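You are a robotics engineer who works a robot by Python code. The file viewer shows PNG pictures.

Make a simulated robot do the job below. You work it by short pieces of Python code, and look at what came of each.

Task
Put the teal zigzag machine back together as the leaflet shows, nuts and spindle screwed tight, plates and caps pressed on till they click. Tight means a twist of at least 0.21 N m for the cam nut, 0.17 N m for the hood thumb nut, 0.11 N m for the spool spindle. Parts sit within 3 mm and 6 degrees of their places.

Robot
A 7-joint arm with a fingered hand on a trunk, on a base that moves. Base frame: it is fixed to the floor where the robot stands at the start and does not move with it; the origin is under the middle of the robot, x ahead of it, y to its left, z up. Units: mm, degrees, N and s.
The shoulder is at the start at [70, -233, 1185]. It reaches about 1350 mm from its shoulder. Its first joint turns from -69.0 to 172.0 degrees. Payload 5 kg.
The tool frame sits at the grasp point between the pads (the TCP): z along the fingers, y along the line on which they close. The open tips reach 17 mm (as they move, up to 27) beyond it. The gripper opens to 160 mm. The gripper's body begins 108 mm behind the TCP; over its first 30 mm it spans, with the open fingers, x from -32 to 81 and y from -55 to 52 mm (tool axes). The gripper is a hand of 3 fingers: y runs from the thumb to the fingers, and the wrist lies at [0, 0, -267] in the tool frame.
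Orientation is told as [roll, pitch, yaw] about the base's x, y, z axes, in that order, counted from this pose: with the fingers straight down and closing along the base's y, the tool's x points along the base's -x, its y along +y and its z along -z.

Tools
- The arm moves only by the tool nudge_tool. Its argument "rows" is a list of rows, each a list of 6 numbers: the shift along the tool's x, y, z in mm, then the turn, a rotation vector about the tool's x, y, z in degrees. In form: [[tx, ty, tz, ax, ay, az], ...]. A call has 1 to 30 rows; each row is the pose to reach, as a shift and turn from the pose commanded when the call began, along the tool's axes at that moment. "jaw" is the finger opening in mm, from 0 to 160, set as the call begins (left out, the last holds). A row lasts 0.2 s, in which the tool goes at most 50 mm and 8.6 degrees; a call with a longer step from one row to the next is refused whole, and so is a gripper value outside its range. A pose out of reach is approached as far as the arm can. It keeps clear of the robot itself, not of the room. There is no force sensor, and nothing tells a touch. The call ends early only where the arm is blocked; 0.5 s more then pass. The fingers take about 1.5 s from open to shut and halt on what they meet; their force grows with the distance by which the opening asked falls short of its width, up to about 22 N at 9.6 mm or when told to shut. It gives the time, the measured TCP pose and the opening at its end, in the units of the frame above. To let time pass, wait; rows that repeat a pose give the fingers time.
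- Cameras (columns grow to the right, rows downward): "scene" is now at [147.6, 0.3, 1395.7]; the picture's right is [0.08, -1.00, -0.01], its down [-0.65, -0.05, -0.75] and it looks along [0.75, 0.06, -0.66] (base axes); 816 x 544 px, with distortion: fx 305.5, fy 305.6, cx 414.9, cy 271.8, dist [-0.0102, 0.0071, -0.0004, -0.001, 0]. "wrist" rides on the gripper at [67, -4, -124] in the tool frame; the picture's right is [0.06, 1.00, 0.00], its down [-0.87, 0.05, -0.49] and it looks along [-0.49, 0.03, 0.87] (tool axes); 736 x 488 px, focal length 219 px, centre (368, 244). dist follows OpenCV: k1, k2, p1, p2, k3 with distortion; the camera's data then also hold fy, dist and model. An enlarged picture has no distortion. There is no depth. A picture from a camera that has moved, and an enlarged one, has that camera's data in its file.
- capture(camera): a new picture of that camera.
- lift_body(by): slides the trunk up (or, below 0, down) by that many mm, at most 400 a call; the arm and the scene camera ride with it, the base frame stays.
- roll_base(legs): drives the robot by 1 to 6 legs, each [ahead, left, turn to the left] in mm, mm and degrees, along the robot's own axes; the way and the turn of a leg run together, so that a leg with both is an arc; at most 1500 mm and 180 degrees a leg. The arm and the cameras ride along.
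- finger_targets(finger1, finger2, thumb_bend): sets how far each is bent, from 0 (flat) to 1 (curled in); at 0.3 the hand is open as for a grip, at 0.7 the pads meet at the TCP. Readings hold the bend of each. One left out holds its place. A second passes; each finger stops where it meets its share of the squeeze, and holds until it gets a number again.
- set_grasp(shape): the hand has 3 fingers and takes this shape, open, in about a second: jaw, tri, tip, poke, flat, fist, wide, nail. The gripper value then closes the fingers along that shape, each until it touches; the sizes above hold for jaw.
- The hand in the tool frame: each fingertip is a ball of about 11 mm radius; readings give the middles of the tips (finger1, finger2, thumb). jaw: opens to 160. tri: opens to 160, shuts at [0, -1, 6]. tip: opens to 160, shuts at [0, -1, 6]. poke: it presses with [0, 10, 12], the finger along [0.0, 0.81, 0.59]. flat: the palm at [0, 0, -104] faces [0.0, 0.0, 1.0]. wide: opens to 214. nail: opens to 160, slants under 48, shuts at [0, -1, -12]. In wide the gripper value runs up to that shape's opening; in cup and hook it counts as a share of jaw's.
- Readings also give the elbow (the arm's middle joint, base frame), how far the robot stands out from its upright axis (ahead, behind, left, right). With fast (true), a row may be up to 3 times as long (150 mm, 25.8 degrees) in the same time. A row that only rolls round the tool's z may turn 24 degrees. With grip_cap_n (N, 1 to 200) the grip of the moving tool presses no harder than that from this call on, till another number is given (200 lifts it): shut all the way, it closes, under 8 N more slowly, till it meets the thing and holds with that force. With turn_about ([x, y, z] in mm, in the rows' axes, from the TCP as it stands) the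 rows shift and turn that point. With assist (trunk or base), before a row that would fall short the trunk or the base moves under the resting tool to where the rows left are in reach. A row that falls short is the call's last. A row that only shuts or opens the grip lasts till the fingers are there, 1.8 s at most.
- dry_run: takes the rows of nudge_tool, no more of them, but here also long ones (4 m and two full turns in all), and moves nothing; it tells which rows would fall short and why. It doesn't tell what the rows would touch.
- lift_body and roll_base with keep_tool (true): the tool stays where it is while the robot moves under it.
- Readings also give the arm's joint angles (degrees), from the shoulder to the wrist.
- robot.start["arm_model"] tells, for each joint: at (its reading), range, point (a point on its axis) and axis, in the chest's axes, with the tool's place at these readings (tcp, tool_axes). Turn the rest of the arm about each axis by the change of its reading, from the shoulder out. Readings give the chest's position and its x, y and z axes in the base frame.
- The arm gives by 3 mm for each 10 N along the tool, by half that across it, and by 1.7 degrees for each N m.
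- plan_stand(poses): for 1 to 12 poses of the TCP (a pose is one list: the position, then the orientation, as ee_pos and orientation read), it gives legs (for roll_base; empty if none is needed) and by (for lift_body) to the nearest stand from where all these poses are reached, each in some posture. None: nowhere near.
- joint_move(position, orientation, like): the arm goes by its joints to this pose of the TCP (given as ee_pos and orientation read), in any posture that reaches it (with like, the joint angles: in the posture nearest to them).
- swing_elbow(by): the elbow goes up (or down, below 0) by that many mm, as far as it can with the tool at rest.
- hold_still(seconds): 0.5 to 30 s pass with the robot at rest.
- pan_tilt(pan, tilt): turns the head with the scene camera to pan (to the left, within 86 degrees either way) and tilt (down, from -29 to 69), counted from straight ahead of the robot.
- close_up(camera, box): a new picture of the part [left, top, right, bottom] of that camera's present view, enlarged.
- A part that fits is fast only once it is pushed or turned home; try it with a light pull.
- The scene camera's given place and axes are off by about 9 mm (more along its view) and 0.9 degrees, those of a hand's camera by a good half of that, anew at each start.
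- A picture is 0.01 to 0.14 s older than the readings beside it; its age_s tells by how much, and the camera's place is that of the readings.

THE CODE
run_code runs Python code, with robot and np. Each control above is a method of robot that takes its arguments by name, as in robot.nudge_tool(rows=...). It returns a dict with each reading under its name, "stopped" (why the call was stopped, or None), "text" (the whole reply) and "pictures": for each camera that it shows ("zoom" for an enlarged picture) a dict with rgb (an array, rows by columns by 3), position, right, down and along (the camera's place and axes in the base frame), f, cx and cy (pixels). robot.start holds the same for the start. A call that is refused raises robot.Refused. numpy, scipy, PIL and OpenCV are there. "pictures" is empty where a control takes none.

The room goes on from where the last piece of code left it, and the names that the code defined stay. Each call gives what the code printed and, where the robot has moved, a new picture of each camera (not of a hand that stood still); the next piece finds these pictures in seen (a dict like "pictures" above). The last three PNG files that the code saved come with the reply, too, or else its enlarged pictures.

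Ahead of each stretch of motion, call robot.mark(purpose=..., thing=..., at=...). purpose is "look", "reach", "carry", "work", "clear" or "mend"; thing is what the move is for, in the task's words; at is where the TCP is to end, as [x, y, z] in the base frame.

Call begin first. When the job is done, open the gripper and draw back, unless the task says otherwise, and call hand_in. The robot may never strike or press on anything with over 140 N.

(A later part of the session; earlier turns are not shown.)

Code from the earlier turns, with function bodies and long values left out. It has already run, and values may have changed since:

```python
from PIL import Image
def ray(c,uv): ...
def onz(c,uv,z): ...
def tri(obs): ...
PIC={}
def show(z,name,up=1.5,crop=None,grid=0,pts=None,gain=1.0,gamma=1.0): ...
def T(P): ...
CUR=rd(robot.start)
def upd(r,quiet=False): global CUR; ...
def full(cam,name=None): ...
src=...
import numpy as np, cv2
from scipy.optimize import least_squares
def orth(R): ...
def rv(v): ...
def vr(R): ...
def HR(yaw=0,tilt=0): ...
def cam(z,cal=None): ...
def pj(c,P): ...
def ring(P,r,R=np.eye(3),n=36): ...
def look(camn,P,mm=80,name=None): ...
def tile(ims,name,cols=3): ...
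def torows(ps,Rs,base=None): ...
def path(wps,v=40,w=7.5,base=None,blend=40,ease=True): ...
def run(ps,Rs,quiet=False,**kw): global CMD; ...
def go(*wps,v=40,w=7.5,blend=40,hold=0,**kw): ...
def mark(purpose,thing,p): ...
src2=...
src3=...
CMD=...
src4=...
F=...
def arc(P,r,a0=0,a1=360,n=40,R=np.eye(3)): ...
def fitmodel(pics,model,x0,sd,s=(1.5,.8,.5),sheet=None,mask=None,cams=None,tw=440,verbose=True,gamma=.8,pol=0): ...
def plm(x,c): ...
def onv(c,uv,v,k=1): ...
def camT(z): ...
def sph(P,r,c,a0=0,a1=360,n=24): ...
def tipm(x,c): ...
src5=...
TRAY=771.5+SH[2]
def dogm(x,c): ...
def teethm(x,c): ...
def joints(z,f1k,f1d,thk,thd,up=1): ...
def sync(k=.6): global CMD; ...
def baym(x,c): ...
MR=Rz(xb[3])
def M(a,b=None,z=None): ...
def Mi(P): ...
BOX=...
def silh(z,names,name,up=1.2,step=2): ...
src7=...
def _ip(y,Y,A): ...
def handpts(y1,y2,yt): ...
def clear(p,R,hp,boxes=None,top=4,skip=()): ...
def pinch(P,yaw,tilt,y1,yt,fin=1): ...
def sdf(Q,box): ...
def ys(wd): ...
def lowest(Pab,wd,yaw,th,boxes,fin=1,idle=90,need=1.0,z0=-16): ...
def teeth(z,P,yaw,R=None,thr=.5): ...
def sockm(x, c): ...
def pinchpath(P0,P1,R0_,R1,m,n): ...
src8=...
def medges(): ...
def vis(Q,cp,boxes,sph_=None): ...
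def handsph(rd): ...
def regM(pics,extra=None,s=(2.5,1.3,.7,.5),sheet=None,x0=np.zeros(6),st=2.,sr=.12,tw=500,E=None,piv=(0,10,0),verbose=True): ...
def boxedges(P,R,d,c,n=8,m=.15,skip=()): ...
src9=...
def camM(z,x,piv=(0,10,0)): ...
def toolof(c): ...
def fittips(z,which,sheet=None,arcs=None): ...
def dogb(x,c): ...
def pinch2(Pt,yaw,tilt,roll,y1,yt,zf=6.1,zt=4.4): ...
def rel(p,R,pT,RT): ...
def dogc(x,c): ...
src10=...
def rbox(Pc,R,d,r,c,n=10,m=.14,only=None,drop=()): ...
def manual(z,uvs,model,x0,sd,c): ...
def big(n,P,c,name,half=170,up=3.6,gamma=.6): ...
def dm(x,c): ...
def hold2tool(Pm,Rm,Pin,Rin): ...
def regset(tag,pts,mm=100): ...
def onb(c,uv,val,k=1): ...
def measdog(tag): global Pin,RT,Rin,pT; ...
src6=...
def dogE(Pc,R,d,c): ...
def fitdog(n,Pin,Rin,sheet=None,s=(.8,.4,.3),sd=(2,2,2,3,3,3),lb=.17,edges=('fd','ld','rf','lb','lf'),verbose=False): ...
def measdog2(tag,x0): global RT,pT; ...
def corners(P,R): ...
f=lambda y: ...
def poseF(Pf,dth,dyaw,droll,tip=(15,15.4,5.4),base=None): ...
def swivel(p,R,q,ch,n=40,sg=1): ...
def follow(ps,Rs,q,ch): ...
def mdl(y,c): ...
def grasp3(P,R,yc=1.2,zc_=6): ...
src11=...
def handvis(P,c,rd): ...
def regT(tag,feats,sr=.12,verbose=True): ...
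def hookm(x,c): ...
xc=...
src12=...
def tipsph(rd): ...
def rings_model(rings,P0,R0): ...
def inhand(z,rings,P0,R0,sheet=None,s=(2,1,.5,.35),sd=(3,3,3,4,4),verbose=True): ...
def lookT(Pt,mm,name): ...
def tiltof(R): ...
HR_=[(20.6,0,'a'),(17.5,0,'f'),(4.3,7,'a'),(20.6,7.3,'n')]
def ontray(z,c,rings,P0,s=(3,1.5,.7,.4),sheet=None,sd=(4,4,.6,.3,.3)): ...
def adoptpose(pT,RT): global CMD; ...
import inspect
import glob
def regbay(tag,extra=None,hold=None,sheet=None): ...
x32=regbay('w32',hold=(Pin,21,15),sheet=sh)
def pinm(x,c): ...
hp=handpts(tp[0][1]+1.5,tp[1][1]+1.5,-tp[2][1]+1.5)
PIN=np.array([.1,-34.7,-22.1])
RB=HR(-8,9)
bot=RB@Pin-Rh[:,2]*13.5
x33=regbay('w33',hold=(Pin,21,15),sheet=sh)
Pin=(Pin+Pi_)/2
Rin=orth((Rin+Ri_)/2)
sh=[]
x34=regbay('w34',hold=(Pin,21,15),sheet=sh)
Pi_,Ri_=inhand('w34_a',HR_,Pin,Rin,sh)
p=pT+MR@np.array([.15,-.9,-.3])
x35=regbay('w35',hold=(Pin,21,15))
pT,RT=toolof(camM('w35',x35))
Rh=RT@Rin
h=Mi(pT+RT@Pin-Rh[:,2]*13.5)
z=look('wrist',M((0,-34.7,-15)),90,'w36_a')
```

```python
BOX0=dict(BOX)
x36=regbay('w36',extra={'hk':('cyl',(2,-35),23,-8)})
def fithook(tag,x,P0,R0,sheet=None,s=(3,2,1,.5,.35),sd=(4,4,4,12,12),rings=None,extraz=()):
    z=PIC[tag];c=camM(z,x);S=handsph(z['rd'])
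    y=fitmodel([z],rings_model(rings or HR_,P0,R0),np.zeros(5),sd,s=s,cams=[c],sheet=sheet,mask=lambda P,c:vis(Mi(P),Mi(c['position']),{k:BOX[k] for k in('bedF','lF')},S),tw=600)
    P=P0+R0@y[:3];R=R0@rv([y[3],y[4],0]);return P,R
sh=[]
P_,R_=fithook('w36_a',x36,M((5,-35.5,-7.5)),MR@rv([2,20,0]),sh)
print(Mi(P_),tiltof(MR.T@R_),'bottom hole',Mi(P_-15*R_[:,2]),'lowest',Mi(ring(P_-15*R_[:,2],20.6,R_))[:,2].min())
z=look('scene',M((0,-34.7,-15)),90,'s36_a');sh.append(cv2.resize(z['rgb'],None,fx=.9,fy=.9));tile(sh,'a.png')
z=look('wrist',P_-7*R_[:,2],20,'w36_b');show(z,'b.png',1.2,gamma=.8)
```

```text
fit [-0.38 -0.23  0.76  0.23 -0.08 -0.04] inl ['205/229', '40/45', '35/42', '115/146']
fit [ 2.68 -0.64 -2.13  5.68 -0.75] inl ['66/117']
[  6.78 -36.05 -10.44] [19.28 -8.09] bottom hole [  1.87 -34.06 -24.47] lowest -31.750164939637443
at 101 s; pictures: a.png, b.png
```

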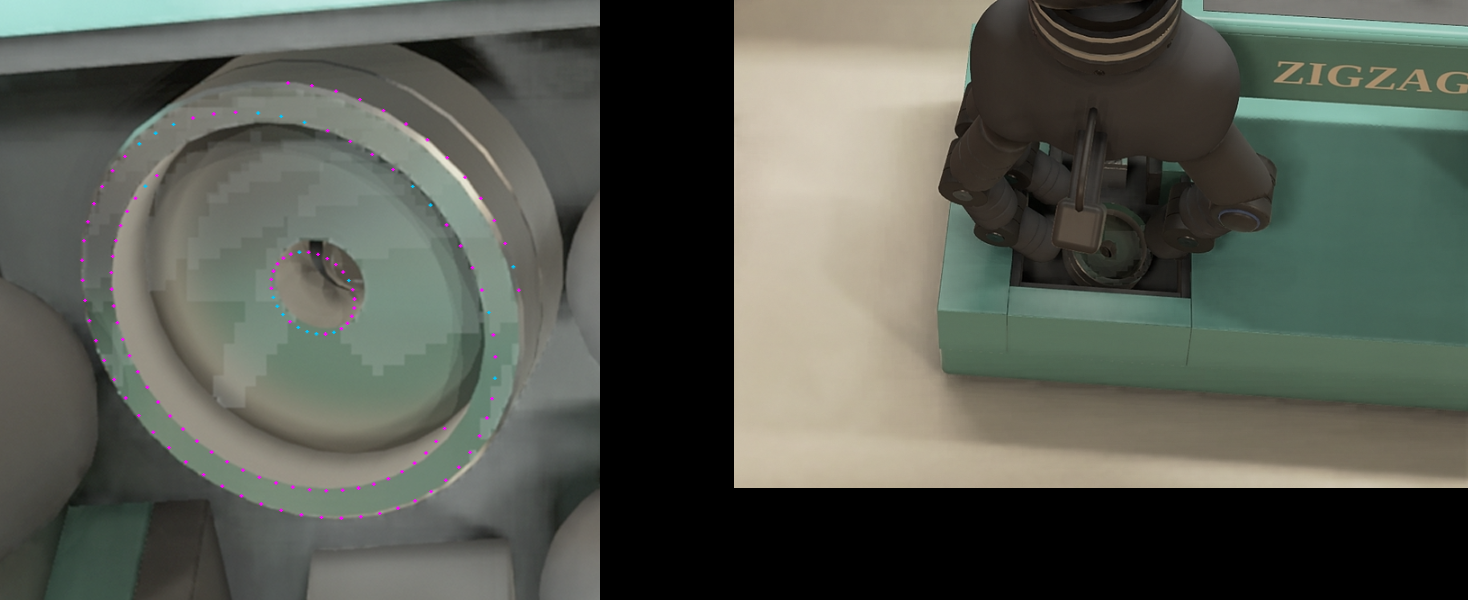

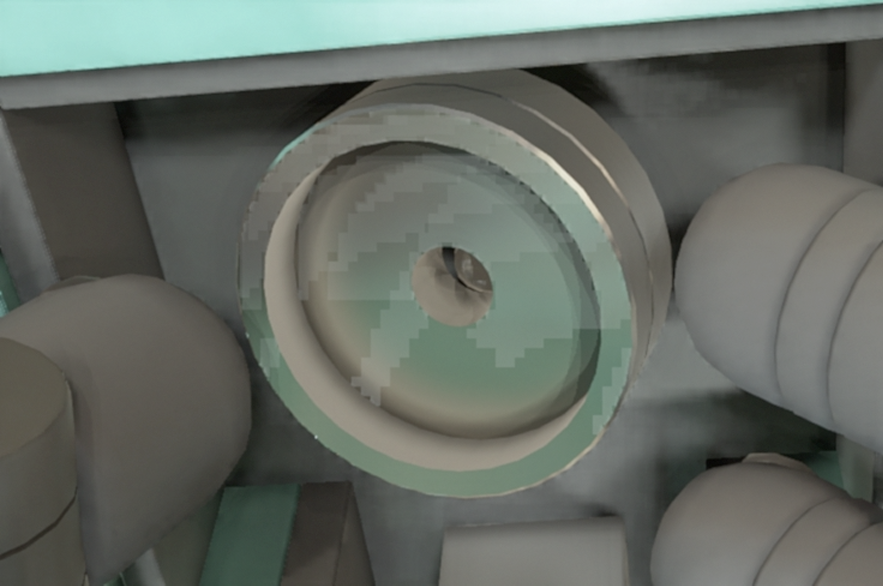

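```python
HR2=[(20.6,0,'a'),(17.5,0,'a'),(4.3,7,'a'),(20.6,7.3,'n'),(20.6,15,'n'),(17.5,7,'f')]
sh=[]
for t0 in ([0,20,0],[-8,18,0]):
    P_,R_=fithook('w36_a',x36,M((6.5,-35.5,-9.5)),MR@rv(t0),sh,s=(1.5,1,.5,.35),rings=HR2,sd=(3,3,3,8,8))
    print(Mi(P_),tiltof(MR.T@R_),'bottom hole',Mi(P_-15*R_[:,2]),'lowest',Mi(ring(P_-15*R_[:,2],20.6,R_))[:,2].min())
tile(sh,'a.png')
```

```text
fit [ 0.61 -0.41 -1.01  8.14 -2.03] inl ['87/180']
[  6.73 -35.91 -10.65] [17.95 -8.55] bottom hole [  2.15 -33.79 -24.78] lowest -31.696580956607477
fit [ 0.66  1.53 -1.15  5.68 -0.  ] inl ['70/142']
[  6.73 -34.16 -11.  ] [17.99  2.3 ] bottom hole [  2.11 -34.74 -25.25] lowest -31.65598260327556
at 101 s; pictures: a.png
```

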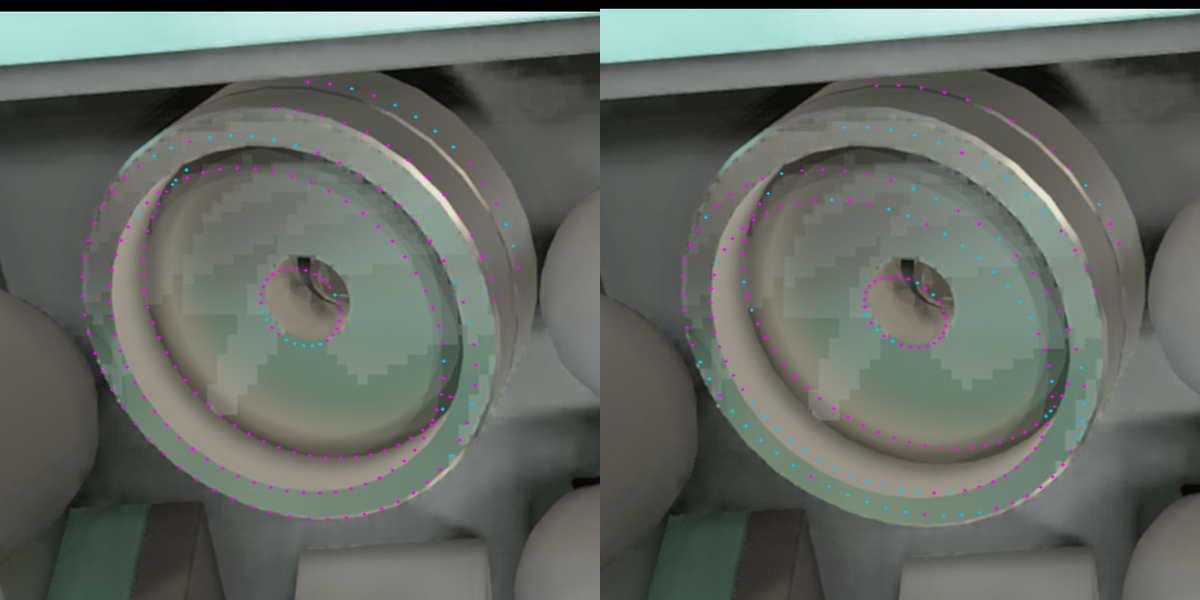

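```python
src14='''
def handfit(c,sets,P0,R0,up=1.3,sd=(5,5,5,15,15)):
    "sets: [(r,depth,[(x,y) in the shown picture])]"
    def res(y):
        P=P0+R0@y[:3];R=R0@rv([y[3],y[4],0]);o=[]
        for r_,d,q in sets:
            uv=pj(c,ring(P-d*R[:,2],r_,R,720));q=(np.array(q,float)+.5)/up-.5
            dd=np.linalg.norm(uv[None]-q[:,None],axis=2);k=dd.argmin(1);t=uv[(k+1)%720]-uv[k-1];t/=np.linalg.norm(t,axis=1,keepdims=True);e=q-uv[k];o.append(e[:,0]*t[:,1]-e[:,1]*t[:,0])
        return np.r_[np.concatenate(o)/2,y/np.array(sd)]
    so=least_squares(res,np.zeros(5),loss='soft_l1');y=so.x;print('px',np.round(so.fun[:-5]*2,0))
    return P0+R0@y[:3],R0@rv([y[3],y[4],0])
'''
exec(src14);open('lib14.py','w').write(src14)
c=camM('w36_a',x36)
sets=[(20.6,0,[(212,285),(240,182),(300,122),(400,100),(638,320),(600,462),(450,526),(330,490),(250,400)]),(17.5,0,[(242,295),(280,190),(400,141),(500,170),(580,250),(604,350),(470,498),(350,460),(270,380)]),(4.3,7,[(401,290),(440,254),(487,300),(450,341)]),(20.6,7.3,[(450,80),(555,130),(620,185)]),(20.6,15,[(600,100),(660,175),(681,270)])]
P_,R_=handfit(c,sets,M((6.7,-36,-10.5)),MR@rv([5,18,0]))
print(Mi(P_),tiltof(MR.T@R_),'bottom hole',Mi(P_-15*R_[:,2]),'lowest',Mi(ring(P_-15*R_[:,2],20.6,R_))[:,2].min())
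show(PIC['w36_a'],'a.png',1.3,gamma=.8,pts=[np.vstack([pj(c,ring(P_-d*R_[:,2],r_,R_,40)) for r_,d,_ in sets]),pj(c,ring(M(PIN),2.8,n=16)),pj(c,ring(P_-15*R_[:,2],4.3,R_,20))])
```

```text
px [-1.  1. -1. -2. -0.  2. -0. -4.  1. -1.  3.  3.  0. -1.  1. -1.  4.  2. -2.  0.  2. -2. -0.  5. -1. -7. -5.  1.]
[  4.73 -39.79  -7.07] [ 16.33 -12.17] bottom hole [  0.6  -36.75 -21.17] lowest -28.18409893264402
at 101 s; pictures: a.png
```

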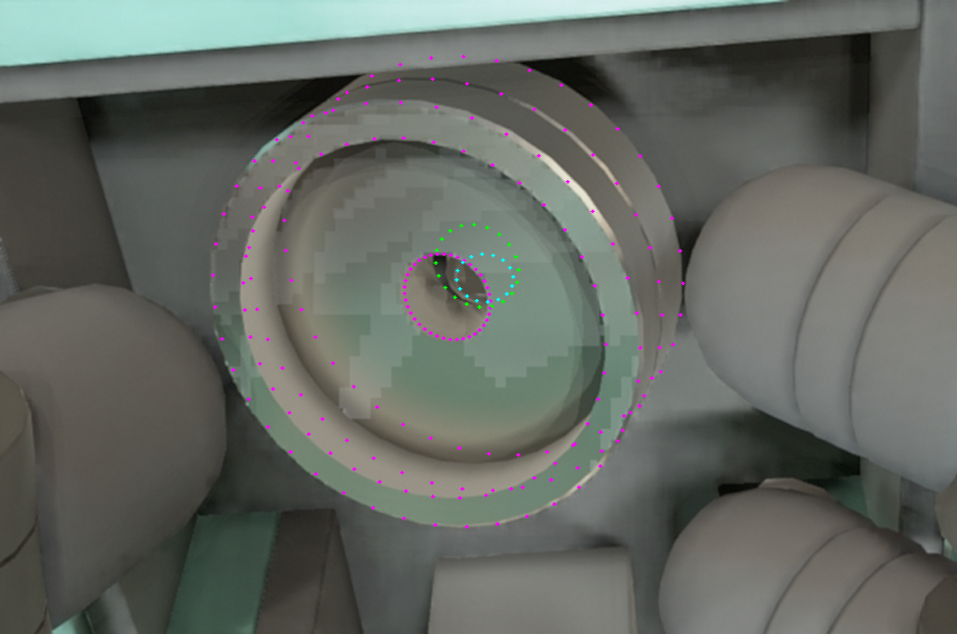

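```python
cpos=c['position'];d=P_-cpos;d/=np.linalg.norm(d);P36=P_+d*(1.9/-d[2]);R36=R_
print(Mi(P36),Mi(P36-15*R36[:,2]))
def hookpts(P,R): return np.vstack([ring(P,17.5,R,72),ring(P,20.6,R,72)]+[ring(P-7*R[:,2],r_,R,48) for r_ in(4.3,8,12,16)])
def touch(p,R,hp,Q):
    S,Lb=hp;C=p+S[:,:3]@R.T;D=np.linalg.norm(C[:,None]-Q[None],axis=2)-S[:,3:4];i,j=np.unravel_index(D.argmin(),D.shape);n=Q[j]-C[i]
    return round(float(D.min()),1),str(Lb[i]),np.round(Mi(Q[j])),np.round(MR.T@n/np.linalg.norm(n),2)
hp=handpts(16,16,17);hp[0][:,3]-=np.where(np.char.startswith(hp[1],'f'),.5,.3)
RP=HR(-8,24);tip=np.array([15,16,6.3]);az=np.array([np.cos(np.radians(143)),np.sin(np.radians(143)),0])
def hk(th):
    ax=np.cross([0,0,1],-az);R=MR@rv(ax*th);return M((PIN[0],PIN[1],-30.2+20.6*np.sin(np.radians(th)) if th>15 else -24.9))+15*R[:,2],R
for s_,zz in((-5,12),(-3,2),(-2,1),(0,0),(2,0),(4,-.5),(6,-1),(8,-2),(8,-5)):
    p=M(np.r_[PIN[:2],zz]+s_*az)-RP@tip
    print(s_,zz,clear(p,RP,hp,top=2),'now',touch(p,RP,hp,hookpts(P36,R36)),[touch(p,RP,hp,hookpts(*hk(t)))[0] for t in(15,10,5,0)])
Image.fromarray(np.zeros((8,8,3),np.uint8)).save('a.png')
```

```text
[  5.07 -38.48  -8.97] [  0.94 -35.44 -23.07]
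-5 12 [(-1.4, 'f2m', 'head'), (0.5, 'f2p', 'head')] now (10.9, 'f1tip', array([ -8., -29.,  -3.]), array([-0.58,  0.42, -0.7 ])) [14.9, 16.9, 16.7, 14.7]
-3 2 [(-0.5, 'thtip', 'bedR'), (0.8, 'f2m', 'head')] now (2.6, 'f1d', array([-11., -34.,  -3.]), array([-0.46,  0.28, -0.84])) [6.4, 8.0, 8.9, 8.3]
-2 1 [(-1.0, 'thtip', 'bedR'), (0.8, 'f2m', 'head')] now (1.2, 'f1d', array([-11., -34.,  -3.]), array([-0.45,  0.27, -0.85])) [5.0, 6.6, 8.0, 7.6]
0 0 [(-0.7, 'thtip', 'bedR'), (0.6, 'f2m', 'head')] now (-0.9, 'f1d', array([-10., -33.,  -3.]), array([-0.68,  0.29, -0.68])) [3.0, 4.8, 6.4, 7.0]
2 0 [(0.2, 'f2m', 'head'), (0.2, 'f2p', 'head')] now (-2.3, 'f1d', array([-10., -31.,  -3.]), array([-0.52,  0.36, -0.77])) [1.7, 3.6, 5.4, 6.6]
4 -0.5 [(0.2, 'f2m', 'head'), (0.2, 'f2p', 'head')] now (-3.8, 'f1d', array([-10., -31.,  -3.]), array([-0.4 ,  0.26, -0.88])) [0.0, 2.0, 3.8, 5.7]
6 -1 [(0.2, 'f2p', 'head'), (0.4, 'f2m', 'head')] now (-5.8, 'f1tip', array([ -8., -29.,  -3.]), array([-0.75,  0.5 , -0.43])) [-1.9, 0.1, 2.1, 4.1]
8 -2 [(0.1, 'f2p', 'head'), (1.1, 'f2m', 'head')] now (-8.1, 'f1tip', array([ -8., -29.,  -3.]), array([-0.79,  0.46, -0.42])) [-4.1, -2.1, -0.1, 1.9]
8 -5 [(0.4, 'thtip', 'lR'), (0.7, 'f2p', 'head')] now (-8.9, 'f1d', array([-10., -31.,  -3.]), array([ 0.33, -0.42, -0.85])) [-5.8, -4.0, -2.1, -0.2]
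at 101 s; pictures: a.png
```

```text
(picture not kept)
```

```python
out=[]
for yf,yt in((11.5,12.5),(14,15)):
  hp=handpts(yf,yf,yt);hp[0][:,3]-=np.where(np.char.startswith(hp[1],'f'),.5,.3);tip=np.array([15,yf,6.3])
  for yaw in range(-40,31,10):
    for tl in(20,25,30,35,40):
      for ro in(-10,0,10):
        R=HR(yaw,tl)@rv([ro,0,0]);cs_=[clear(M(np.r_[PIN[:2],zz]+s_*az)-R@tip,R,hp,top=1)[0] for s_,zz in((-5,8),(-4,-2),(8,-4))]
        t=touch(M(np.r_[PIN[:2],-1]-2*az)-R@tip,R,hp,hookpts(P36,R36))
        out.append((min(cs_),yf,yaw,tl,ro,t))
out.sort(key=lambda o:-min(o[0][0],5)+o[3]*.03+abs(o[2]+8)*.01)
for o in out[:16]: print(o)
Image.fromarray(np.zeros((8,8,3),np.uint8)).save('a.png')
```

```text
((5.2, 'thd', 'bedR'), 11.5, 10, 30, 0, (-0.1, 'f1d', array([-12., -37.,  -4.]), array([-0.63,  0.26, -0.74])))
((5.3, 'thm', 'arm'), 14, 20, 30, 10, (-0.7, 'f1d', array([-12., -39.,  -4.]), array([-0.66,  0.21, -0.72])))
((4.7, 'thd', 'bedR'), 11.5, 10, 25, 0, (-0.1, 'f1d', array([-12., -37.,  -4.]), array([-0.62,  0.22, -0.76])))
((5.6, 'thd', 'bedR'), 11.5, 10, 35, 0, (-0.2, 'f1d', array([-12., -39.,  -4.]), array([-0.65,  0.16, -0.74])))
((4.9, 'f1d', 'lL'), 11.5, 20, 30, 10, (-1.0, 'f1d', array([-12., -39.,  -4.]), array([-0.67,  0.21, -0.71])))
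((5.6, 'thtip', 'nR'), 11.5, 20, 35, 0, (0.6, 'f1d', array([-12., -40.,  -4.]), array([-0.68,  0.11, -0.72])))
((5.4, 'f1d', 'lL'), 14, 20, 35, 10, (-0.7, 'f1d', array([-12., -40.,  -4.]), array([-0.67,  0.1 , -0.73])))
((4.9, 'thtip', 'lR'), 11.5, 0, 40, 0, (-1.0, 'f1d', array([-12., -37.,  -4.]), array([-0.62,  0.24, -0.74])))
((5.9, 'thd', 'bedR'), 11.5, 10, 40, 0, (-0.3, 'f1d', array([-12., -39.,  -4.]), array([-0.66,  0.2 , -0.72])))
((6.5, 'thtip', 'nR'), 11.5, 20, 40, 0, (0.5, 'f1d', array([-12., -40.,  -4.]), array([-0.7 ,  0.15, -0.7 ])))
((5.2, 'f1d', 'lL'), 14, 20, 40, 10, (-0.9, 'f1d', array([-12., -42.,  -5.]), array([-0.38,  0.23, -0.9 ])))
((4.8, 'f1d', 'lL'), 11.5, 20, 35, 10, (-1.2, 'f1d', array([-12., -42.,  -5.]), array([-0.35,  0.17, -0.92])))
((6.1, 'thp', 'arm'), 11.5, 30, 40, 0, (1.4, 'f1d', array([-12., -42.,  -5.]), array([-0.73,  0.09, -0.68])))
((4.2, 'f1d', 'lL'), 14, 10, 25, 10, (-1.4, 'f1d', array([-12., -37.,  -4.]), array([-0.61,  0.22, -0.76])))
((4.6, 'f1d', 'lL'), 11.5, 20, 40, 10, (-1.3, 'f1d', array([-12., -42.,  -5.]), array([-0.38,  0.21, -0.9 ])))
((4.2, 'thtip', 'lR'), 11.5, 0, 35, 0, (-0.9, 'f1d', array([-12., -37.,  -4.]), array([-0.61,  0.2 , -0.76])))
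at 101 s; pictures: a.png
```

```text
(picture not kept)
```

```python
pT,RT=toolof(camM('w36',x36));adoptpose(pT,RT)
hp=handpts(11.5,11.5,12.5);hp[0][:,3]-=np.where(np.char.startswith(hp[1],'f'),.5,.3);tip=np.array([15,11.5,6.3]);RP=HR(8,28)
ball=lambda s_,zz:M(np.r_[PIN[:2],zz]+s_*az)-RP@tip
for s_,zz in((-6,14),(-5,0),(-4,-1),(3,-2),(8,-3)):
    p=ball(s_,zz);print(s_,zz,clear(p,RP,hp,top=2),'now',touch(p,RP,hp,hookpts(P36,R36)),[touch(p,RP,hp,hookpts(*hk(t)))[0] for t in(15,10,5,0)])
mark('mend','hook',ball(-5,1))
go((pT+[0,-3,14],HR(-4,14)),v=15)
go((ball(-6,16),RP),(ball(-5,1),RP),v=10,blend=5,jaw=0)
x37=regbay('w37',extra={'hk':('cyl',(2,-35),23,-8)});pT,RT=toolof(camM('w37',x37));tp=np.array(CUR['fingertips']);print(Mi(pT+RT@tp[0]),touch(pT,RT,hp,hookpts(P36,R36)))
z=look('wrist',M((0,-34.7,-12)),80,'w37_a');c=camM(z,x37);show(z,'a.png',1.3,gamma=.8,pts=[np.vstack([pj(c,ring(P36-d*R36[:,2],r_,R36,40)) for r_,d,_ in sets[:3]]),pj(c,ring(M(PIN),2.8,n=16))])
```

```text
-6 14 [(8.9, 'f2m', 'head'), (10.4, 'thm', 'arm')] now (12.9, 'f1tip', array([ -8., -29.,  -3.]), array([-0.56,  0.41, -0.72])) [16.9, 18.9, 17.9, 15.9]
-5 0 [(5.4, 'thtip', 'lR'), (5.8, 'thd', 'bedR')] now (2.4, 'f1d', array([-12., -39.,  -4.]), array([-0.69,  0.2 , -0.7 ])) [5.9, 7.0, 6.7, 5.4]
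-4 -1 [(5.3, 'thtip', 'lR'), (5.4, 'thd', 'bedR')] now (1.1, 'f1d', array([-12., -39.,  -4.]), array([-0.7 ,  0.17, -0.7 ])) [4.6, 5.7, 5.7, 5.3]
3 -2 [(8.0, 'f2tip', 'foot'), (8.4, 'thd', 'bedR')] now (-4.2, 'f1d', array([-10., -33.,  -3.]), array([-0.69,  0.33, -0.64])) [-0.3, 1.6, 3.2, 4.3]
8 -3 [(5.5, 'f2tip', 'foot'), (6.3, 'thtip', 'nR')] now (-8.3, 'f1tip', array([ -8., -29.,  -3.]), array([-0.88,  0.48,  0.06])) [-4.8, -2.8, -0.8, 1.1]
t 101.6 stop None T [-28.08 419.63 847.3 ] ori [0.0, -14.1, 27.5] w 39.5 tips [[14.8, 30.4, 6.6], [-14.9, 29.7, 6.5], [-0.6, -32.7, 4.6]] q [104.4, 15.7, -118.3, 125.1, -67.2, -15.4, 110.4] elb [ 327.56  421.57 1404.1 ]
  err [-0.65  0.24  0.02] [ 0.1  -0.01 -0.1 ]
t 103.2 stop None T [-11.34 434.82 837.  ] ori [-0.2, -28.0, 39.5] w 0.0 tips [[15.0, 7.4, 6.9], [-15.3, 9.2, 6.6], [0.1, -7.9, 5.0]] q [103.4, 16.6, -123.1, 130.5, -65.6, -35.7, 102.5] elb [ 336.78  420.71 1390.4 ]
  err [ 1.13 -0.12  2.04] [ 0.02 -0.17 -0.19]
fit [-0.86  0.32  0.69  0.16 -0.05 -0.22] inl ['97/108', '46/52', '48/53', '8/8']
[  9.69 -37.13   0.98] (4.6, 'f1d', array([-12., -39.,  -4.]), array([-0.69,  0.18, -0.7 ]))
at 109 s; pictures: scene, wrist, a.png
```

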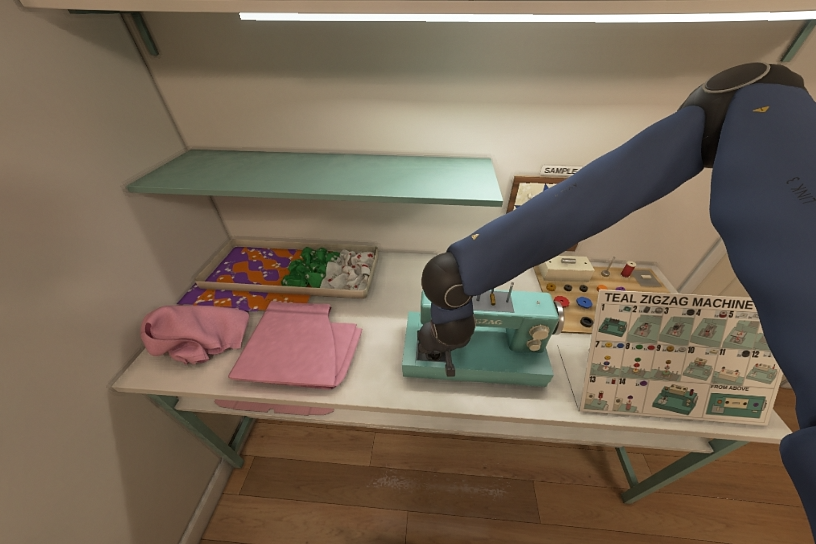

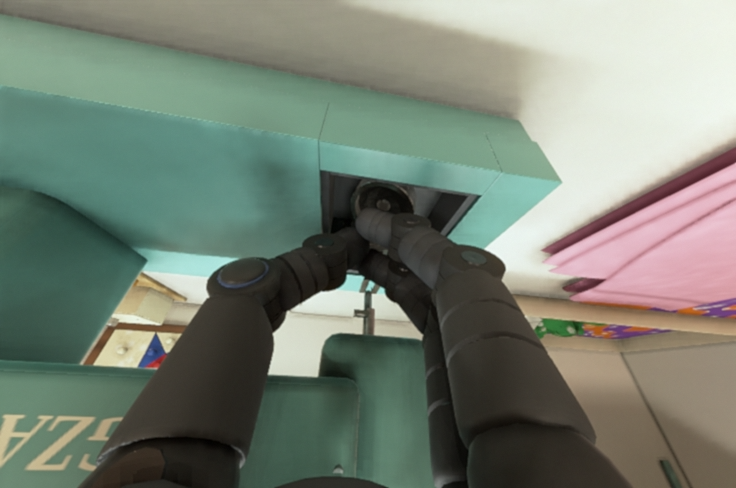

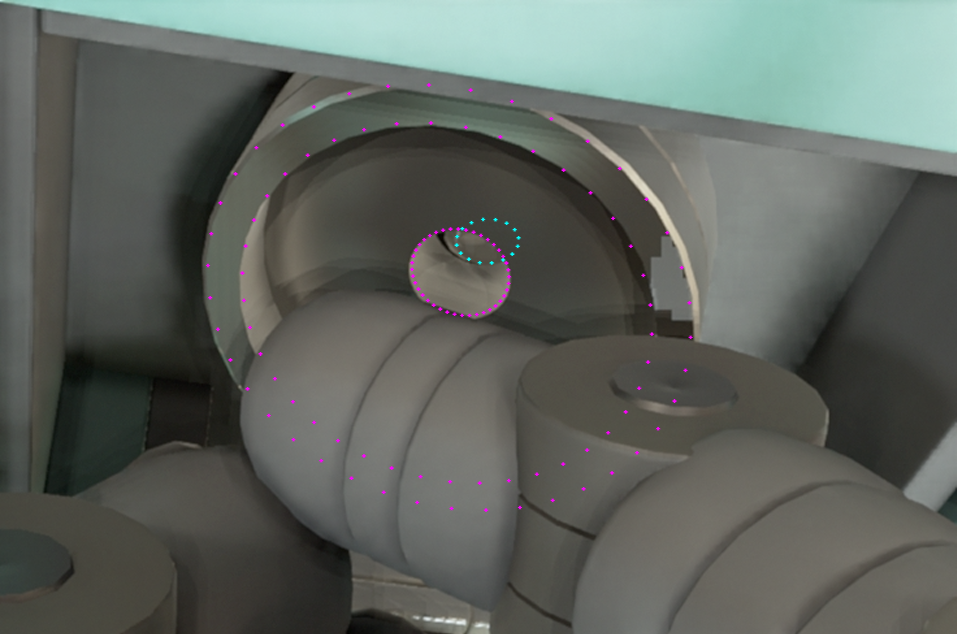

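```python
adoptpose(pT,RT);tp=np.array(CUR['fingertips']);hp=handpts(tp[0][1],tp[1][1],-tp[2][1]);hp[0][:,3]-=np.where(np.char.startswith(hp[1],'f'),.5,.3)
wp=[pT+MR@np.r_[(az*s_)[:2],zz] for s_,zz in((5,-2),(11,-3),(15,-4.5))]
for p in wp: print(clear(p,RT,hp,top=2),touch(p,RT,hp,hookpts(P36,R36)),[touch(p,RT,hp,hookpts(*hk(t)))[0] for t in(15,10,5,0)])
mark('mend','hook',wp[-1]);go(*[(p,RT) for p in wp],v=2.5,blend=2)
x38=regbay('w38',extra={'hk':('cyl',(2,-35),23,-8)})
z=look('wrist',M((0,-34.7,-12)),80,'w38_a');c=camM(z,x38);Ps=M((PIN[0],PIN[1],-15.2))
show(z,'a.png',1.3,gamma=.8,pts=[np.vstack([pj(c,ring(Ps-[0,0,d],r_,n=40)) for r_,d,_ in sets[:3]]),pj(c,ring(M(PIN),2.8,n=16))])
```

```text
[(9.0, 'thd', 'bedR'), (9.3, 'f2tip', 'foot')] (1.6, 'f1d', array([-11., -36.,  -4.]), array([-0.55,  0.29, -0.79])) [5.3, 6.0, 5.7, 4.5]
[(6.0, 'f2tip', 'foot'), (7.4, 'f2d', 'foot')] (-2.9, 'f1d', array([-10., -31.,  -3.]), array([-0.48,  0.35, -0.81])) [0.8, 2.5, 4.0, 4.7]
[(4.2, 'f2tip', 'foot'), (5.5, 'f2d', 'foot')] (-7.0, 'f1d', array([ -8., -29.,  -3.]), array([-0.58,  0.4 , -0.71])) [-3.3, -1.4, 0.4, 2.0]
t 111.2 stop None T [-25.65 443.62 831.4 ] ori [-0.2, -28.0, 39.5] w 0.0 tips [[14.8, 5.5, 6.1], [-15.0, 7.0, 6.4], [0.1, -6.1, 4.9]] q [102.7, 15.6, -122.6, 128.6, -65.4, -35.2, 101.8] elb [ 326.93  423.02 1377.7 ]
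  err [-2.64  0.    0.47] [ 0.24 -0.17 -0.07]
fit [-0.93  0.86  1.56  0.13 -0.16 -0.08] inl ['106/115', '44/51', '44/50', '7/14']
at 117 s; pictures: scene, wrist, a.png
```

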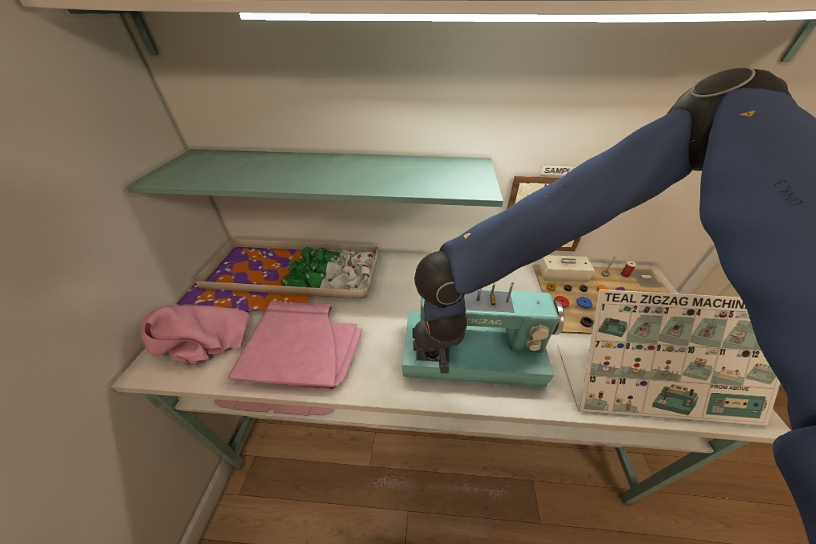

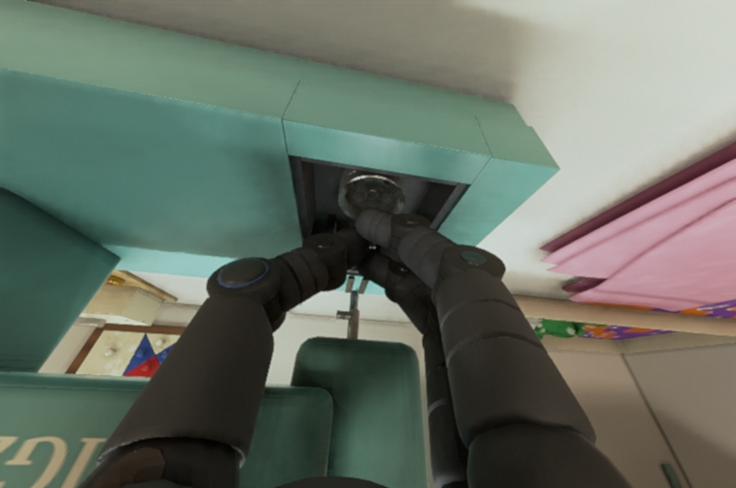

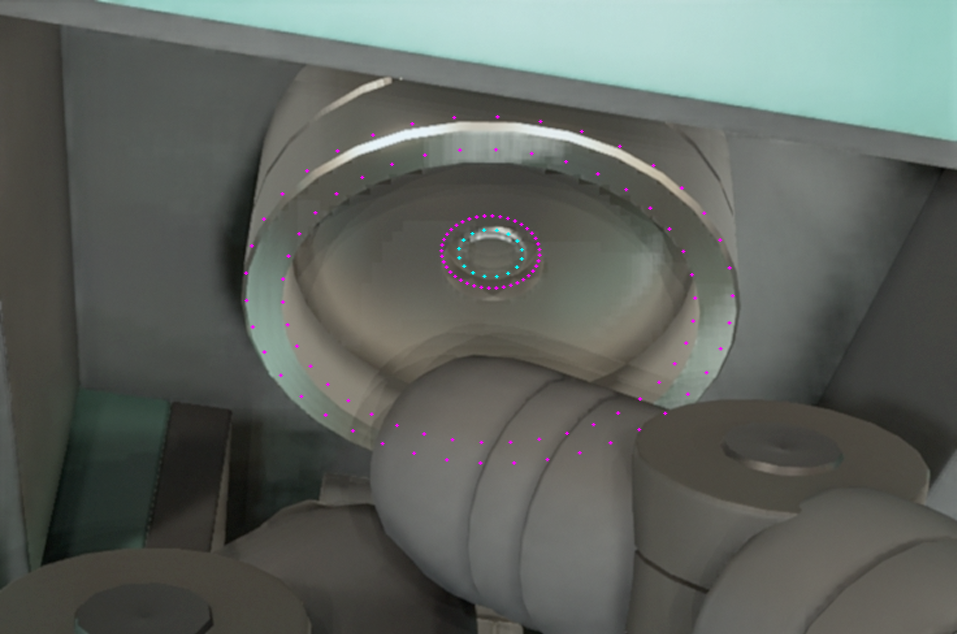

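```python
S_=handsph(CUR)
def hm(y,c):
    P=M(y[:3]);R=MR@rv([y[3],y[4],0]);return [arc(P,y[5],n=60,R=R),arc(P,y[6],n=60,R=R),arc(P-R[:,2]*y[7],4.3,n=24,R=R),arc(P-R[:,2]*y[7],y[6],0,180,n=24,R=R)]
sh=[];y=fitmodel([z],hm,[.1,-34.7,-14.3,0,0,20.4,17,7],[.3,.3,2,2,2,.5,.5,.5],s=(1,.6,.4,.3),cams=[c],sheet=sh,mask=lambda P,c:vis(Mi(P),Mi(c['position']),{k:BOX[k] for k in('bedF','lF')},S_),tw=800);tile(sh,'a.png')
z2=look('wrist',M(PIN),20,'w38_b');show(z2,'b.png',3,crop=(260,160,480,330),gamma=.7)
```

```text
fit [ -0.1  -34.85 -13.59  -0.12  -0.08  20.54  17.55   6.96] inl ['96/120']
at 120 s; pictures: a.png, b.png
```

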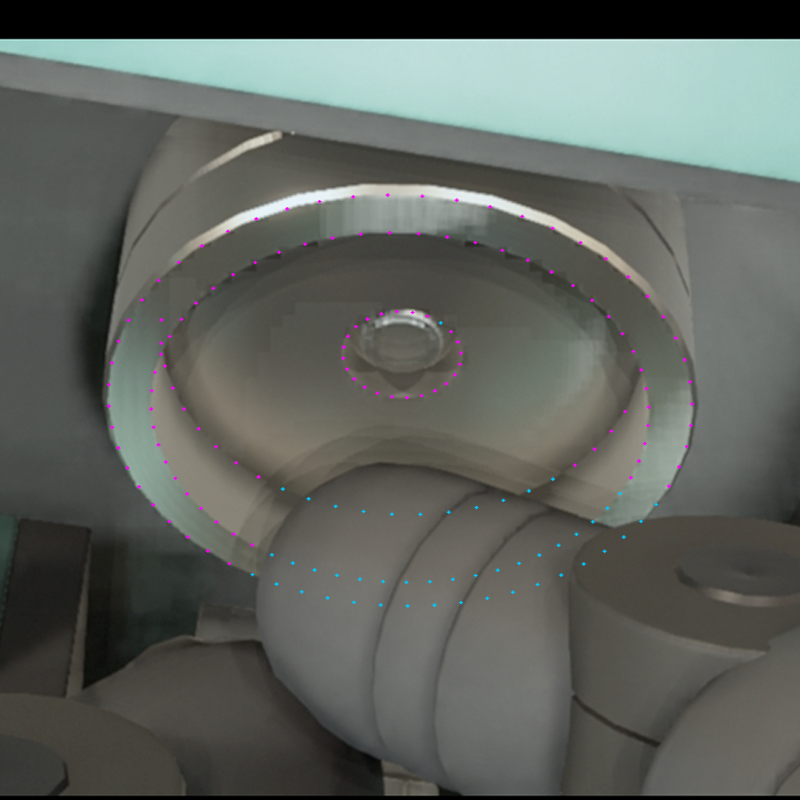

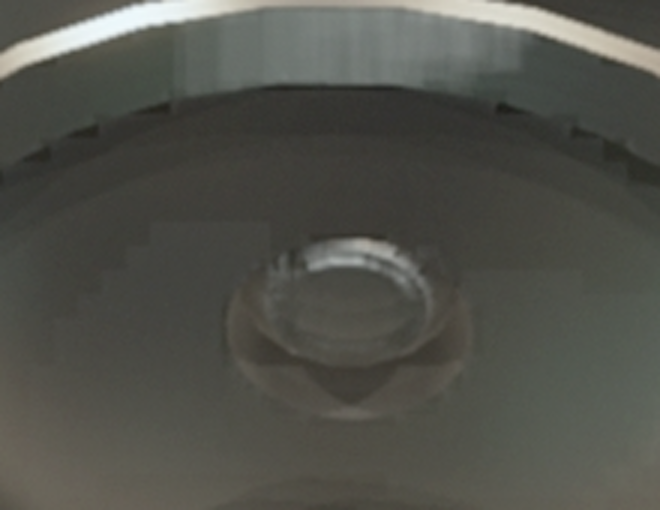

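```python
HOOKC=np.array([0,-34.8,-13.7]);BOX['hook']=('cyl',(0,-34.8),20.6,-13.7)
print([k for k in PIC if k.startswith('w3') or k.startswith('w2')])
show(PIC['w29'],'a.png',1.5);show(PIC['w25'],'b.png',1.5)
print(T(PIC['w29']['position']),T(PIC['w25']['position']),xc)
import re
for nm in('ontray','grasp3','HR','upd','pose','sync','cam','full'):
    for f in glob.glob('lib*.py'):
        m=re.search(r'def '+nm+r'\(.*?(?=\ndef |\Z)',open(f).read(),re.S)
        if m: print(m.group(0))
print([k for k in PIC if 'leaf' in k or 'lf' in k or k.startswith('s')])
```

```text
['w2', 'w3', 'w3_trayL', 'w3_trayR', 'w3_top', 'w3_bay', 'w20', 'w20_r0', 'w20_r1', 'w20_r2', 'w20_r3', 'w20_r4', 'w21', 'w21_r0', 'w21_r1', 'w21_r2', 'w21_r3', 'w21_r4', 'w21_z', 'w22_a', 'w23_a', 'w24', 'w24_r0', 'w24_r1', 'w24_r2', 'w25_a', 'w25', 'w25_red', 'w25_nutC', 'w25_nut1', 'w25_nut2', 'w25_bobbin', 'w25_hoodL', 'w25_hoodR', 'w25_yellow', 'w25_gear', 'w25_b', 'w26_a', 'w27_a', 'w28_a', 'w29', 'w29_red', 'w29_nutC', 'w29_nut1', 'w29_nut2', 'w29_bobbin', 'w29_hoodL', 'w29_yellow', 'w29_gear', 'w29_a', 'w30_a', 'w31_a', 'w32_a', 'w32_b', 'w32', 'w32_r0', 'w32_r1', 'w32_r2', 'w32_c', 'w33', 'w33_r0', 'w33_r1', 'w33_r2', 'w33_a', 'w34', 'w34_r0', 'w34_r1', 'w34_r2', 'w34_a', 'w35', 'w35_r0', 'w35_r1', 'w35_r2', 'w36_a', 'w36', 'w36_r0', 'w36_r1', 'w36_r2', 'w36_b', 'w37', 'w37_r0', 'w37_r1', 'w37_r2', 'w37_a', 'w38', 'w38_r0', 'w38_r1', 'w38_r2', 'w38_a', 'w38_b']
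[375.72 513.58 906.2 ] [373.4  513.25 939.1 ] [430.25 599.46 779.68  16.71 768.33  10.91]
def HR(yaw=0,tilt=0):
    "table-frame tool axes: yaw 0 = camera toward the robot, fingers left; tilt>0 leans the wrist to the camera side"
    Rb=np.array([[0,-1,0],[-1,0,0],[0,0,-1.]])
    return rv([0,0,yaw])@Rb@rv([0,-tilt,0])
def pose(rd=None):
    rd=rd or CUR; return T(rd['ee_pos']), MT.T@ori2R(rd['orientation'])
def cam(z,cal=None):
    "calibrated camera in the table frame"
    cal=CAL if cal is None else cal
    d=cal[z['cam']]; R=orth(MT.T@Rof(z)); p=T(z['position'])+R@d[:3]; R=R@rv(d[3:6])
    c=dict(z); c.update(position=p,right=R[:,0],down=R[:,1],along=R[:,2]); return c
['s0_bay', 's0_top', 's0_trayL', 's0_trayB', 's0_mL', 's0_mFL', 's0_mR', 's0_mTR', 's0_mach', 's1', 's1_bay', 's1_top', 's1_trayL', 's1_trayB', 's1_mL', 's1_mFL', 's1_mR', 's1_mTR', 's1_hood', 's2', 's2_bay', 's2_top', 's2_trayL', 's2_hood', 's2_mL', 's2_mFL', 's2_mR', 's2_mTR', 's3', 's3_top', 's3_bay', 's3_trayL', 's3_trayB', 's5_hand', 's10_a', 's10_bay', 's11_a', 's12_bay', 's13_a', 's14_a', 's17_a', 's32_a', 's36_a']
at 120 s; pictures: a.png, b.png
```

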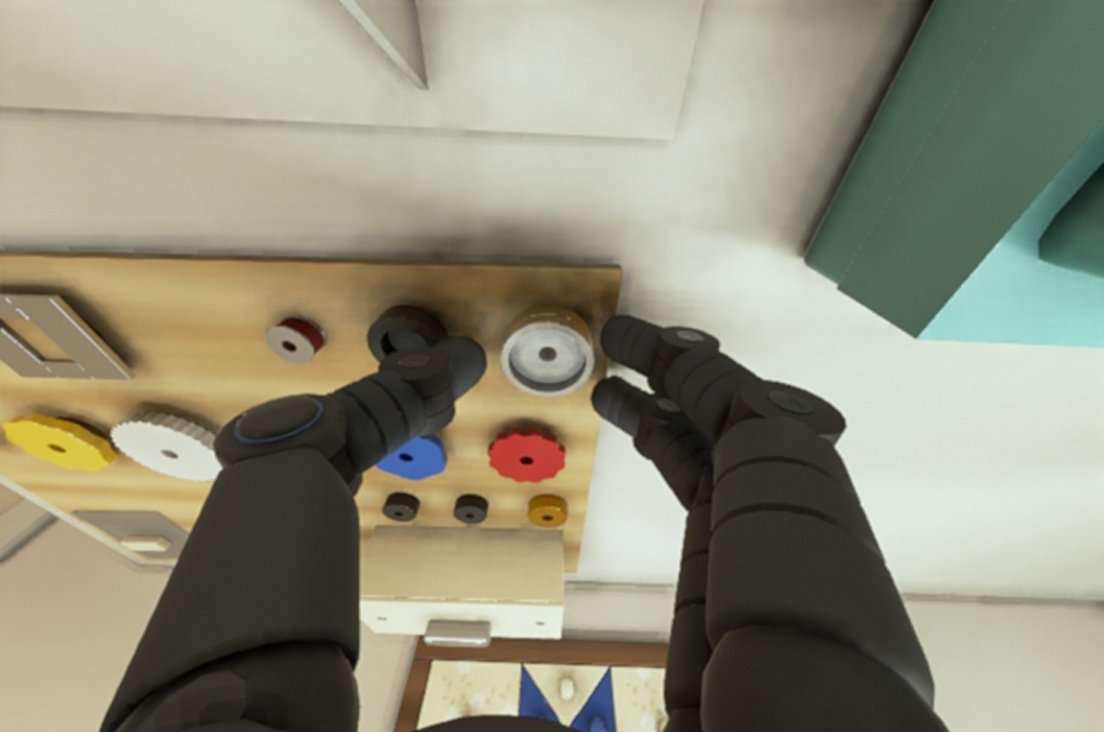

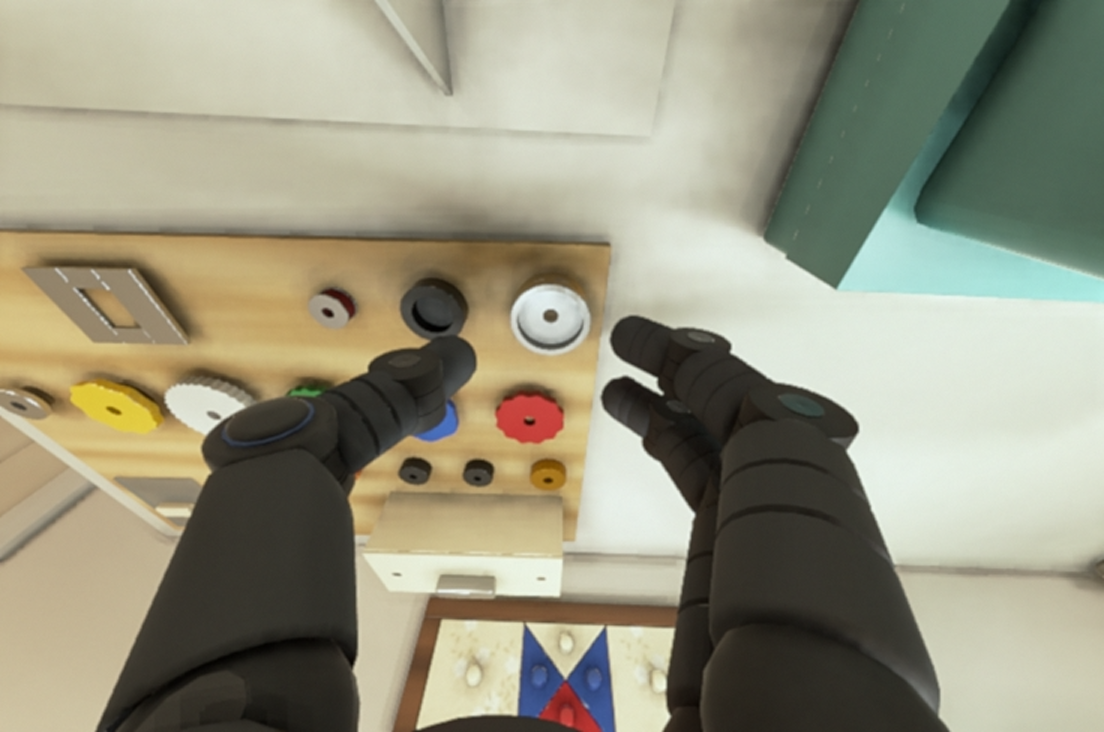

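```python
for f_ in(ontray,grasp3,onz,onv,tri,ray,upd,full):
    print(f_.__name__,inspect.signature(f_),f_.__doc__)
for s_ in (src,src2,src3,src4,src5,src6,src7,src8,src9,src10,src11,src12):
    for nm in('ontray','grasp3'):
        m=re.search(r'def '+nm+r'\(.*?(?=\ndef |\Z)',s_,re.S)
        if m: print(m.group(0))
def rayof(c,x,y):
    d=c['along']+c['right']*(x-c['cx'])/c['f']+c['down']*(y-c['cy'])/c['f'];return c['position'],d/np.linalg.norm(d)
for k,tipx,base,top in(('w29',(425,88),(418,0),(345,0)),('w25',(450,92),(443,0),(380,0))):
    c=cam(PIC[k]);f=lambda q:rayof(c,q[0]/1.5,q[1]/1.5)
    o,d=f(tipx);A=o+d*(762-o[2])/d[2];o,d=f(base);B=o+d*(762-o[2])/d[2];n=np.cross(B-A,[0,0,1]);o,d=f(top);C=o+d*((A-o)@n)/(d@n);print(A,B,C)
Image.fromarray(np.zeros((8,8,3),np.uint8)).save('a.png')
```

```text
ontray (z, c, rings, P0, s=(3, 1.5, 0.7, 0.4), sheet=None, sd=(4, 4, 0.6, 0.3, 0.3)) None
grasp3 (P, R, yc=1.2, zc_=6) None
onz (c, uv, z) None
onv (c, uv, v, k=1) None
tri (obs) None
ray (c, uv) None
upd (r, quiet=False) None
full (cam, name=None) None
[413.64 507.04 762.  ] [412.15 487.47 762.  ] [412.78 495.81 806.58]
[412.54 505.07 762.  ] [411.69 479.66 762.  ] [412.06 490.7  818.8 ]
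at 120 s; pictures: a.png
```

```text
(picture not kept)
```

```python
src15='''
def cylT(P,r): return ('cyl',tuple(Mi(P)[:2]),r,float(Mi(P)[2]))
FAR={'postL':('cyl',(49.7,21.2),3,199),'postR':('cyl',(171.4,21),3,199),'postC':('cyl',(101.6,21.2),4,180),'foll':('cyl',(137.7,45.4),6,168),
 'leaf1':([355,-150,-60],[790,-25,130],0),'leaf2':([355,-60,100],[790,15,197],0),'gus':([430,-60,-60],[450,35,0],0),'wheel':([285,-15,60],[325,55,135],0),
 'shelf':([-700,215,285],[170,450,305],0),'wall':([-700,435,-60],[900,500,900],0),'tray':([365,95,-80],[830,420,-52.8],0)}
def chk(ps,Rs,hp,extra=None,top=3,skipb=(),skip=()):
    bx={k:v for k,v in {**BOX,**FAR,**(extra or {})}.items() if k not in skipb};o={}
    pp=[CMD[0]]+list(ps);RR=[CMD[1]]+list(Rs)
    for i in range(1,len(pp)):
        for t in(.5,1):
            for d,l,k in clear(pp[i-1]+(pp[i]-pp[i-1])*t,RR[i-1]@rv(t*vr(RR[i-1].T@RR[i])),hp,bx,top=5,skip=skip):
                if k not in o or d<o[k][0]: o[k]=(d,l,k,i)
    return sorted(o.values())[:top]
def hpnow(add=0):
    tp=np.array(CUR['fingertips']);return handpts(tp[0][1]+add,tp[1][1]+add,-tp[2][1]+add)
def hpj(j): return handpts(11+j/2,11+j/2,12+j/2)
'''
exec(src15);open('lib15.py','w').write(src15)
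pT,RT=toolof(camM('w38',x38));adoptpose(pT,RT)
Pc=np.array([430.3,599.4,779.6]);R0_=HR(0,0)
pg=np.array([Pc[0]-2.5,Pc[1],TRAY+18.8])
wps=[(pT+[0,-10,22],RT),(M((10,-75,120)),HR(5,20)),(M((70,-55,235)),HR(0,8)),(np.array([280,580,1060]),R0_),(np.array([415,602,1000]),R0_),(pg+[0,0,100],R0_),(pg+[0,0,30],R0_)]
ps,Rs=path(wps,45,7.5);print(len(ps),chk(ps,Rs,hpnow(),top=6),chk(ps[2:],Rs[2:],hpj(40),top=6))
r=robot.dry_run(rows=torows(ps,Rs));print(r['text'][:300])
Image.fromarray(np.zeros((8,8,3),np.uint8)).save('a.png')
```

```text
21 [(5.9, 'f2d', 'head', 2), (7.7, 'f2tip', 'foot', 1), (9.0, 'thm', 'arm', 1), (10.4, 'f1tip', 'hook', 1), (21.5, 'thtip', 'postR', 9), (23.7, 'cam', 'leaf2', 20)] [(6.8, 'f2tip', 'head', 1), (11.4, 'thm', 'arm', 1), (20.7, 'f1tip', 'postR', 8), (23.7, 'cam', 'leaf2', 18), (31.9, 'f1tip', 'tray', 19), (40.6, 'f2tip', 'postL', 5)]
every row is in reach
fingertips at the last pose, as now bent (base frame): [[718.0, -51.0, 811.0], [743.0, -35.0, 811.0], [738.0, -54.0, 813.0]]
at 122 s; pictures: scene, wrist, a.png
```

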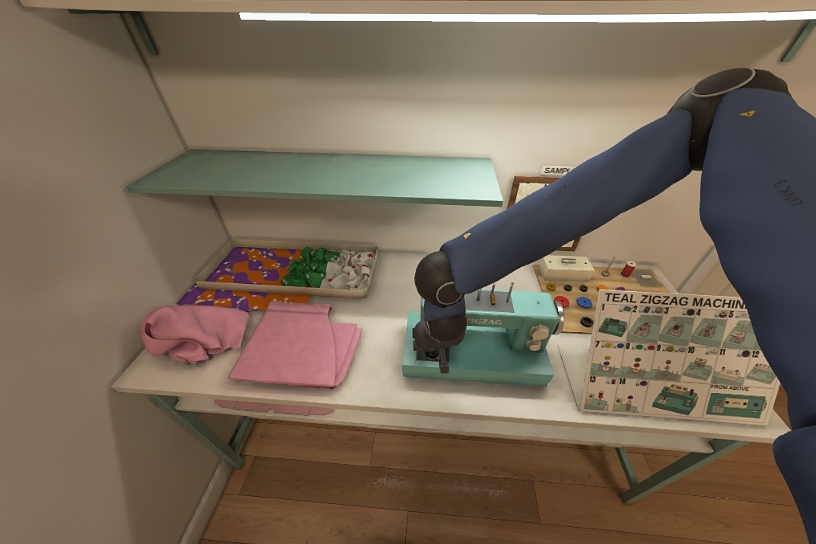

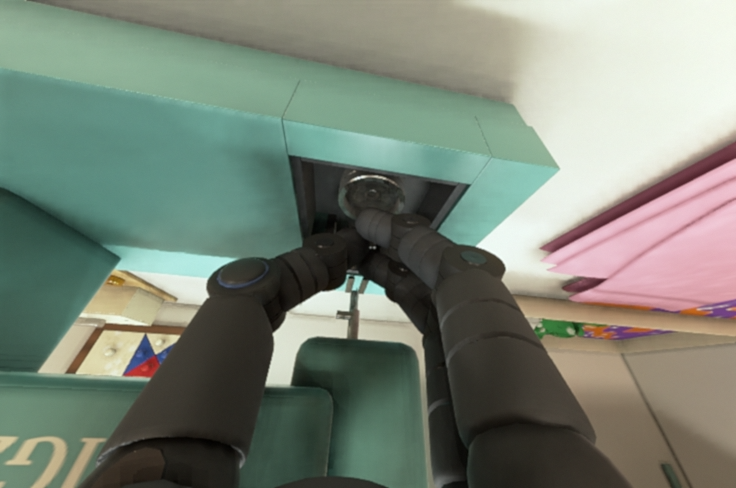

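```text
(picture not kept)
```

```python
w1=[(pT+[0,-20,25],RT)]
ps,Rs=path(w1,20,7.5,ease=False);print(chk(ps,Rs,hpnow()))
mark('clear','hook',w1[0][0]);run(ps,Rs,quiet=True)
wps=[(M((8,-80,110)),HR(5,20))]+wps[2:]
ps,Rs=path(wps,45,7.5);print(chk(ps,Rs,hpj(40)))
mark('reach','bobbin case',pg);run(ps,Rs,jaw=40)
CASE=[(16.7,0,'a'),(10.9,0,'a'),(16.7,11.2,'n')]
fx=regT('w39',list(F))
z=look('wrist',Pc,60,'w39_a');sh=[];y=ontray(z,fx(z),CASE,Pc,sheet=sh);print(y)
pT,RT=toolof(fx('w39'));print(pT,CMD[0],vr(RT@CMD[1].T));sh.append(cv2.resize(z['rgb'],None,fx=.9,fy=.9));tile(sh,'a.png')
```

```text
[(5.5, 'f1tip', 'hook', 1), (7.1, 'f2tip', 'foot', 1), (10.7, 'f2m', 'head', 1)]
[(15.7, 'f2tip', 'head', 1), (18.2, 'thm', 'arm', 1), (20.4, 'f1tip', 'postR', 10)]
t 128.4 stop None T [427.11 599.6  817.3 ] ori [0.0, -0.2, 31.8] w 40.0 tips [[14.6, 30.1, 6.0], [-15.0, 29.9, 5.6], [0.4, -31.5, 4.4]] q [103.6, 51.2, -123.9, 93.5, -66.2, 6.6, 41.1] elb [ 625.49  252.96 1349.5 ]
  err [-0.69  0.2  -0.07] [0.2 0.  0.2]
regT [ 1.85 -0.6  -0.3  -0.   -0.06  0.04] [('blue', 0.3), ('yellow', 0.8), ('washer', 0.5), ('nutC', 0.1), ('nut1', 0.1), ('nut2', 0.1), ('bobbin', 0.4), ('hoodR', 0.1)]
fit [ 2.63 -0.74  1.34  0.35 -0.11] inl ['109/133']
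[432.93 598.66 780.94]
[427.42 599.6  816.23] [427.8  599.4  817.37] [ 0.11 -0.02  0.14]
at 128 s; pictures: scene, wrist, a.png
```

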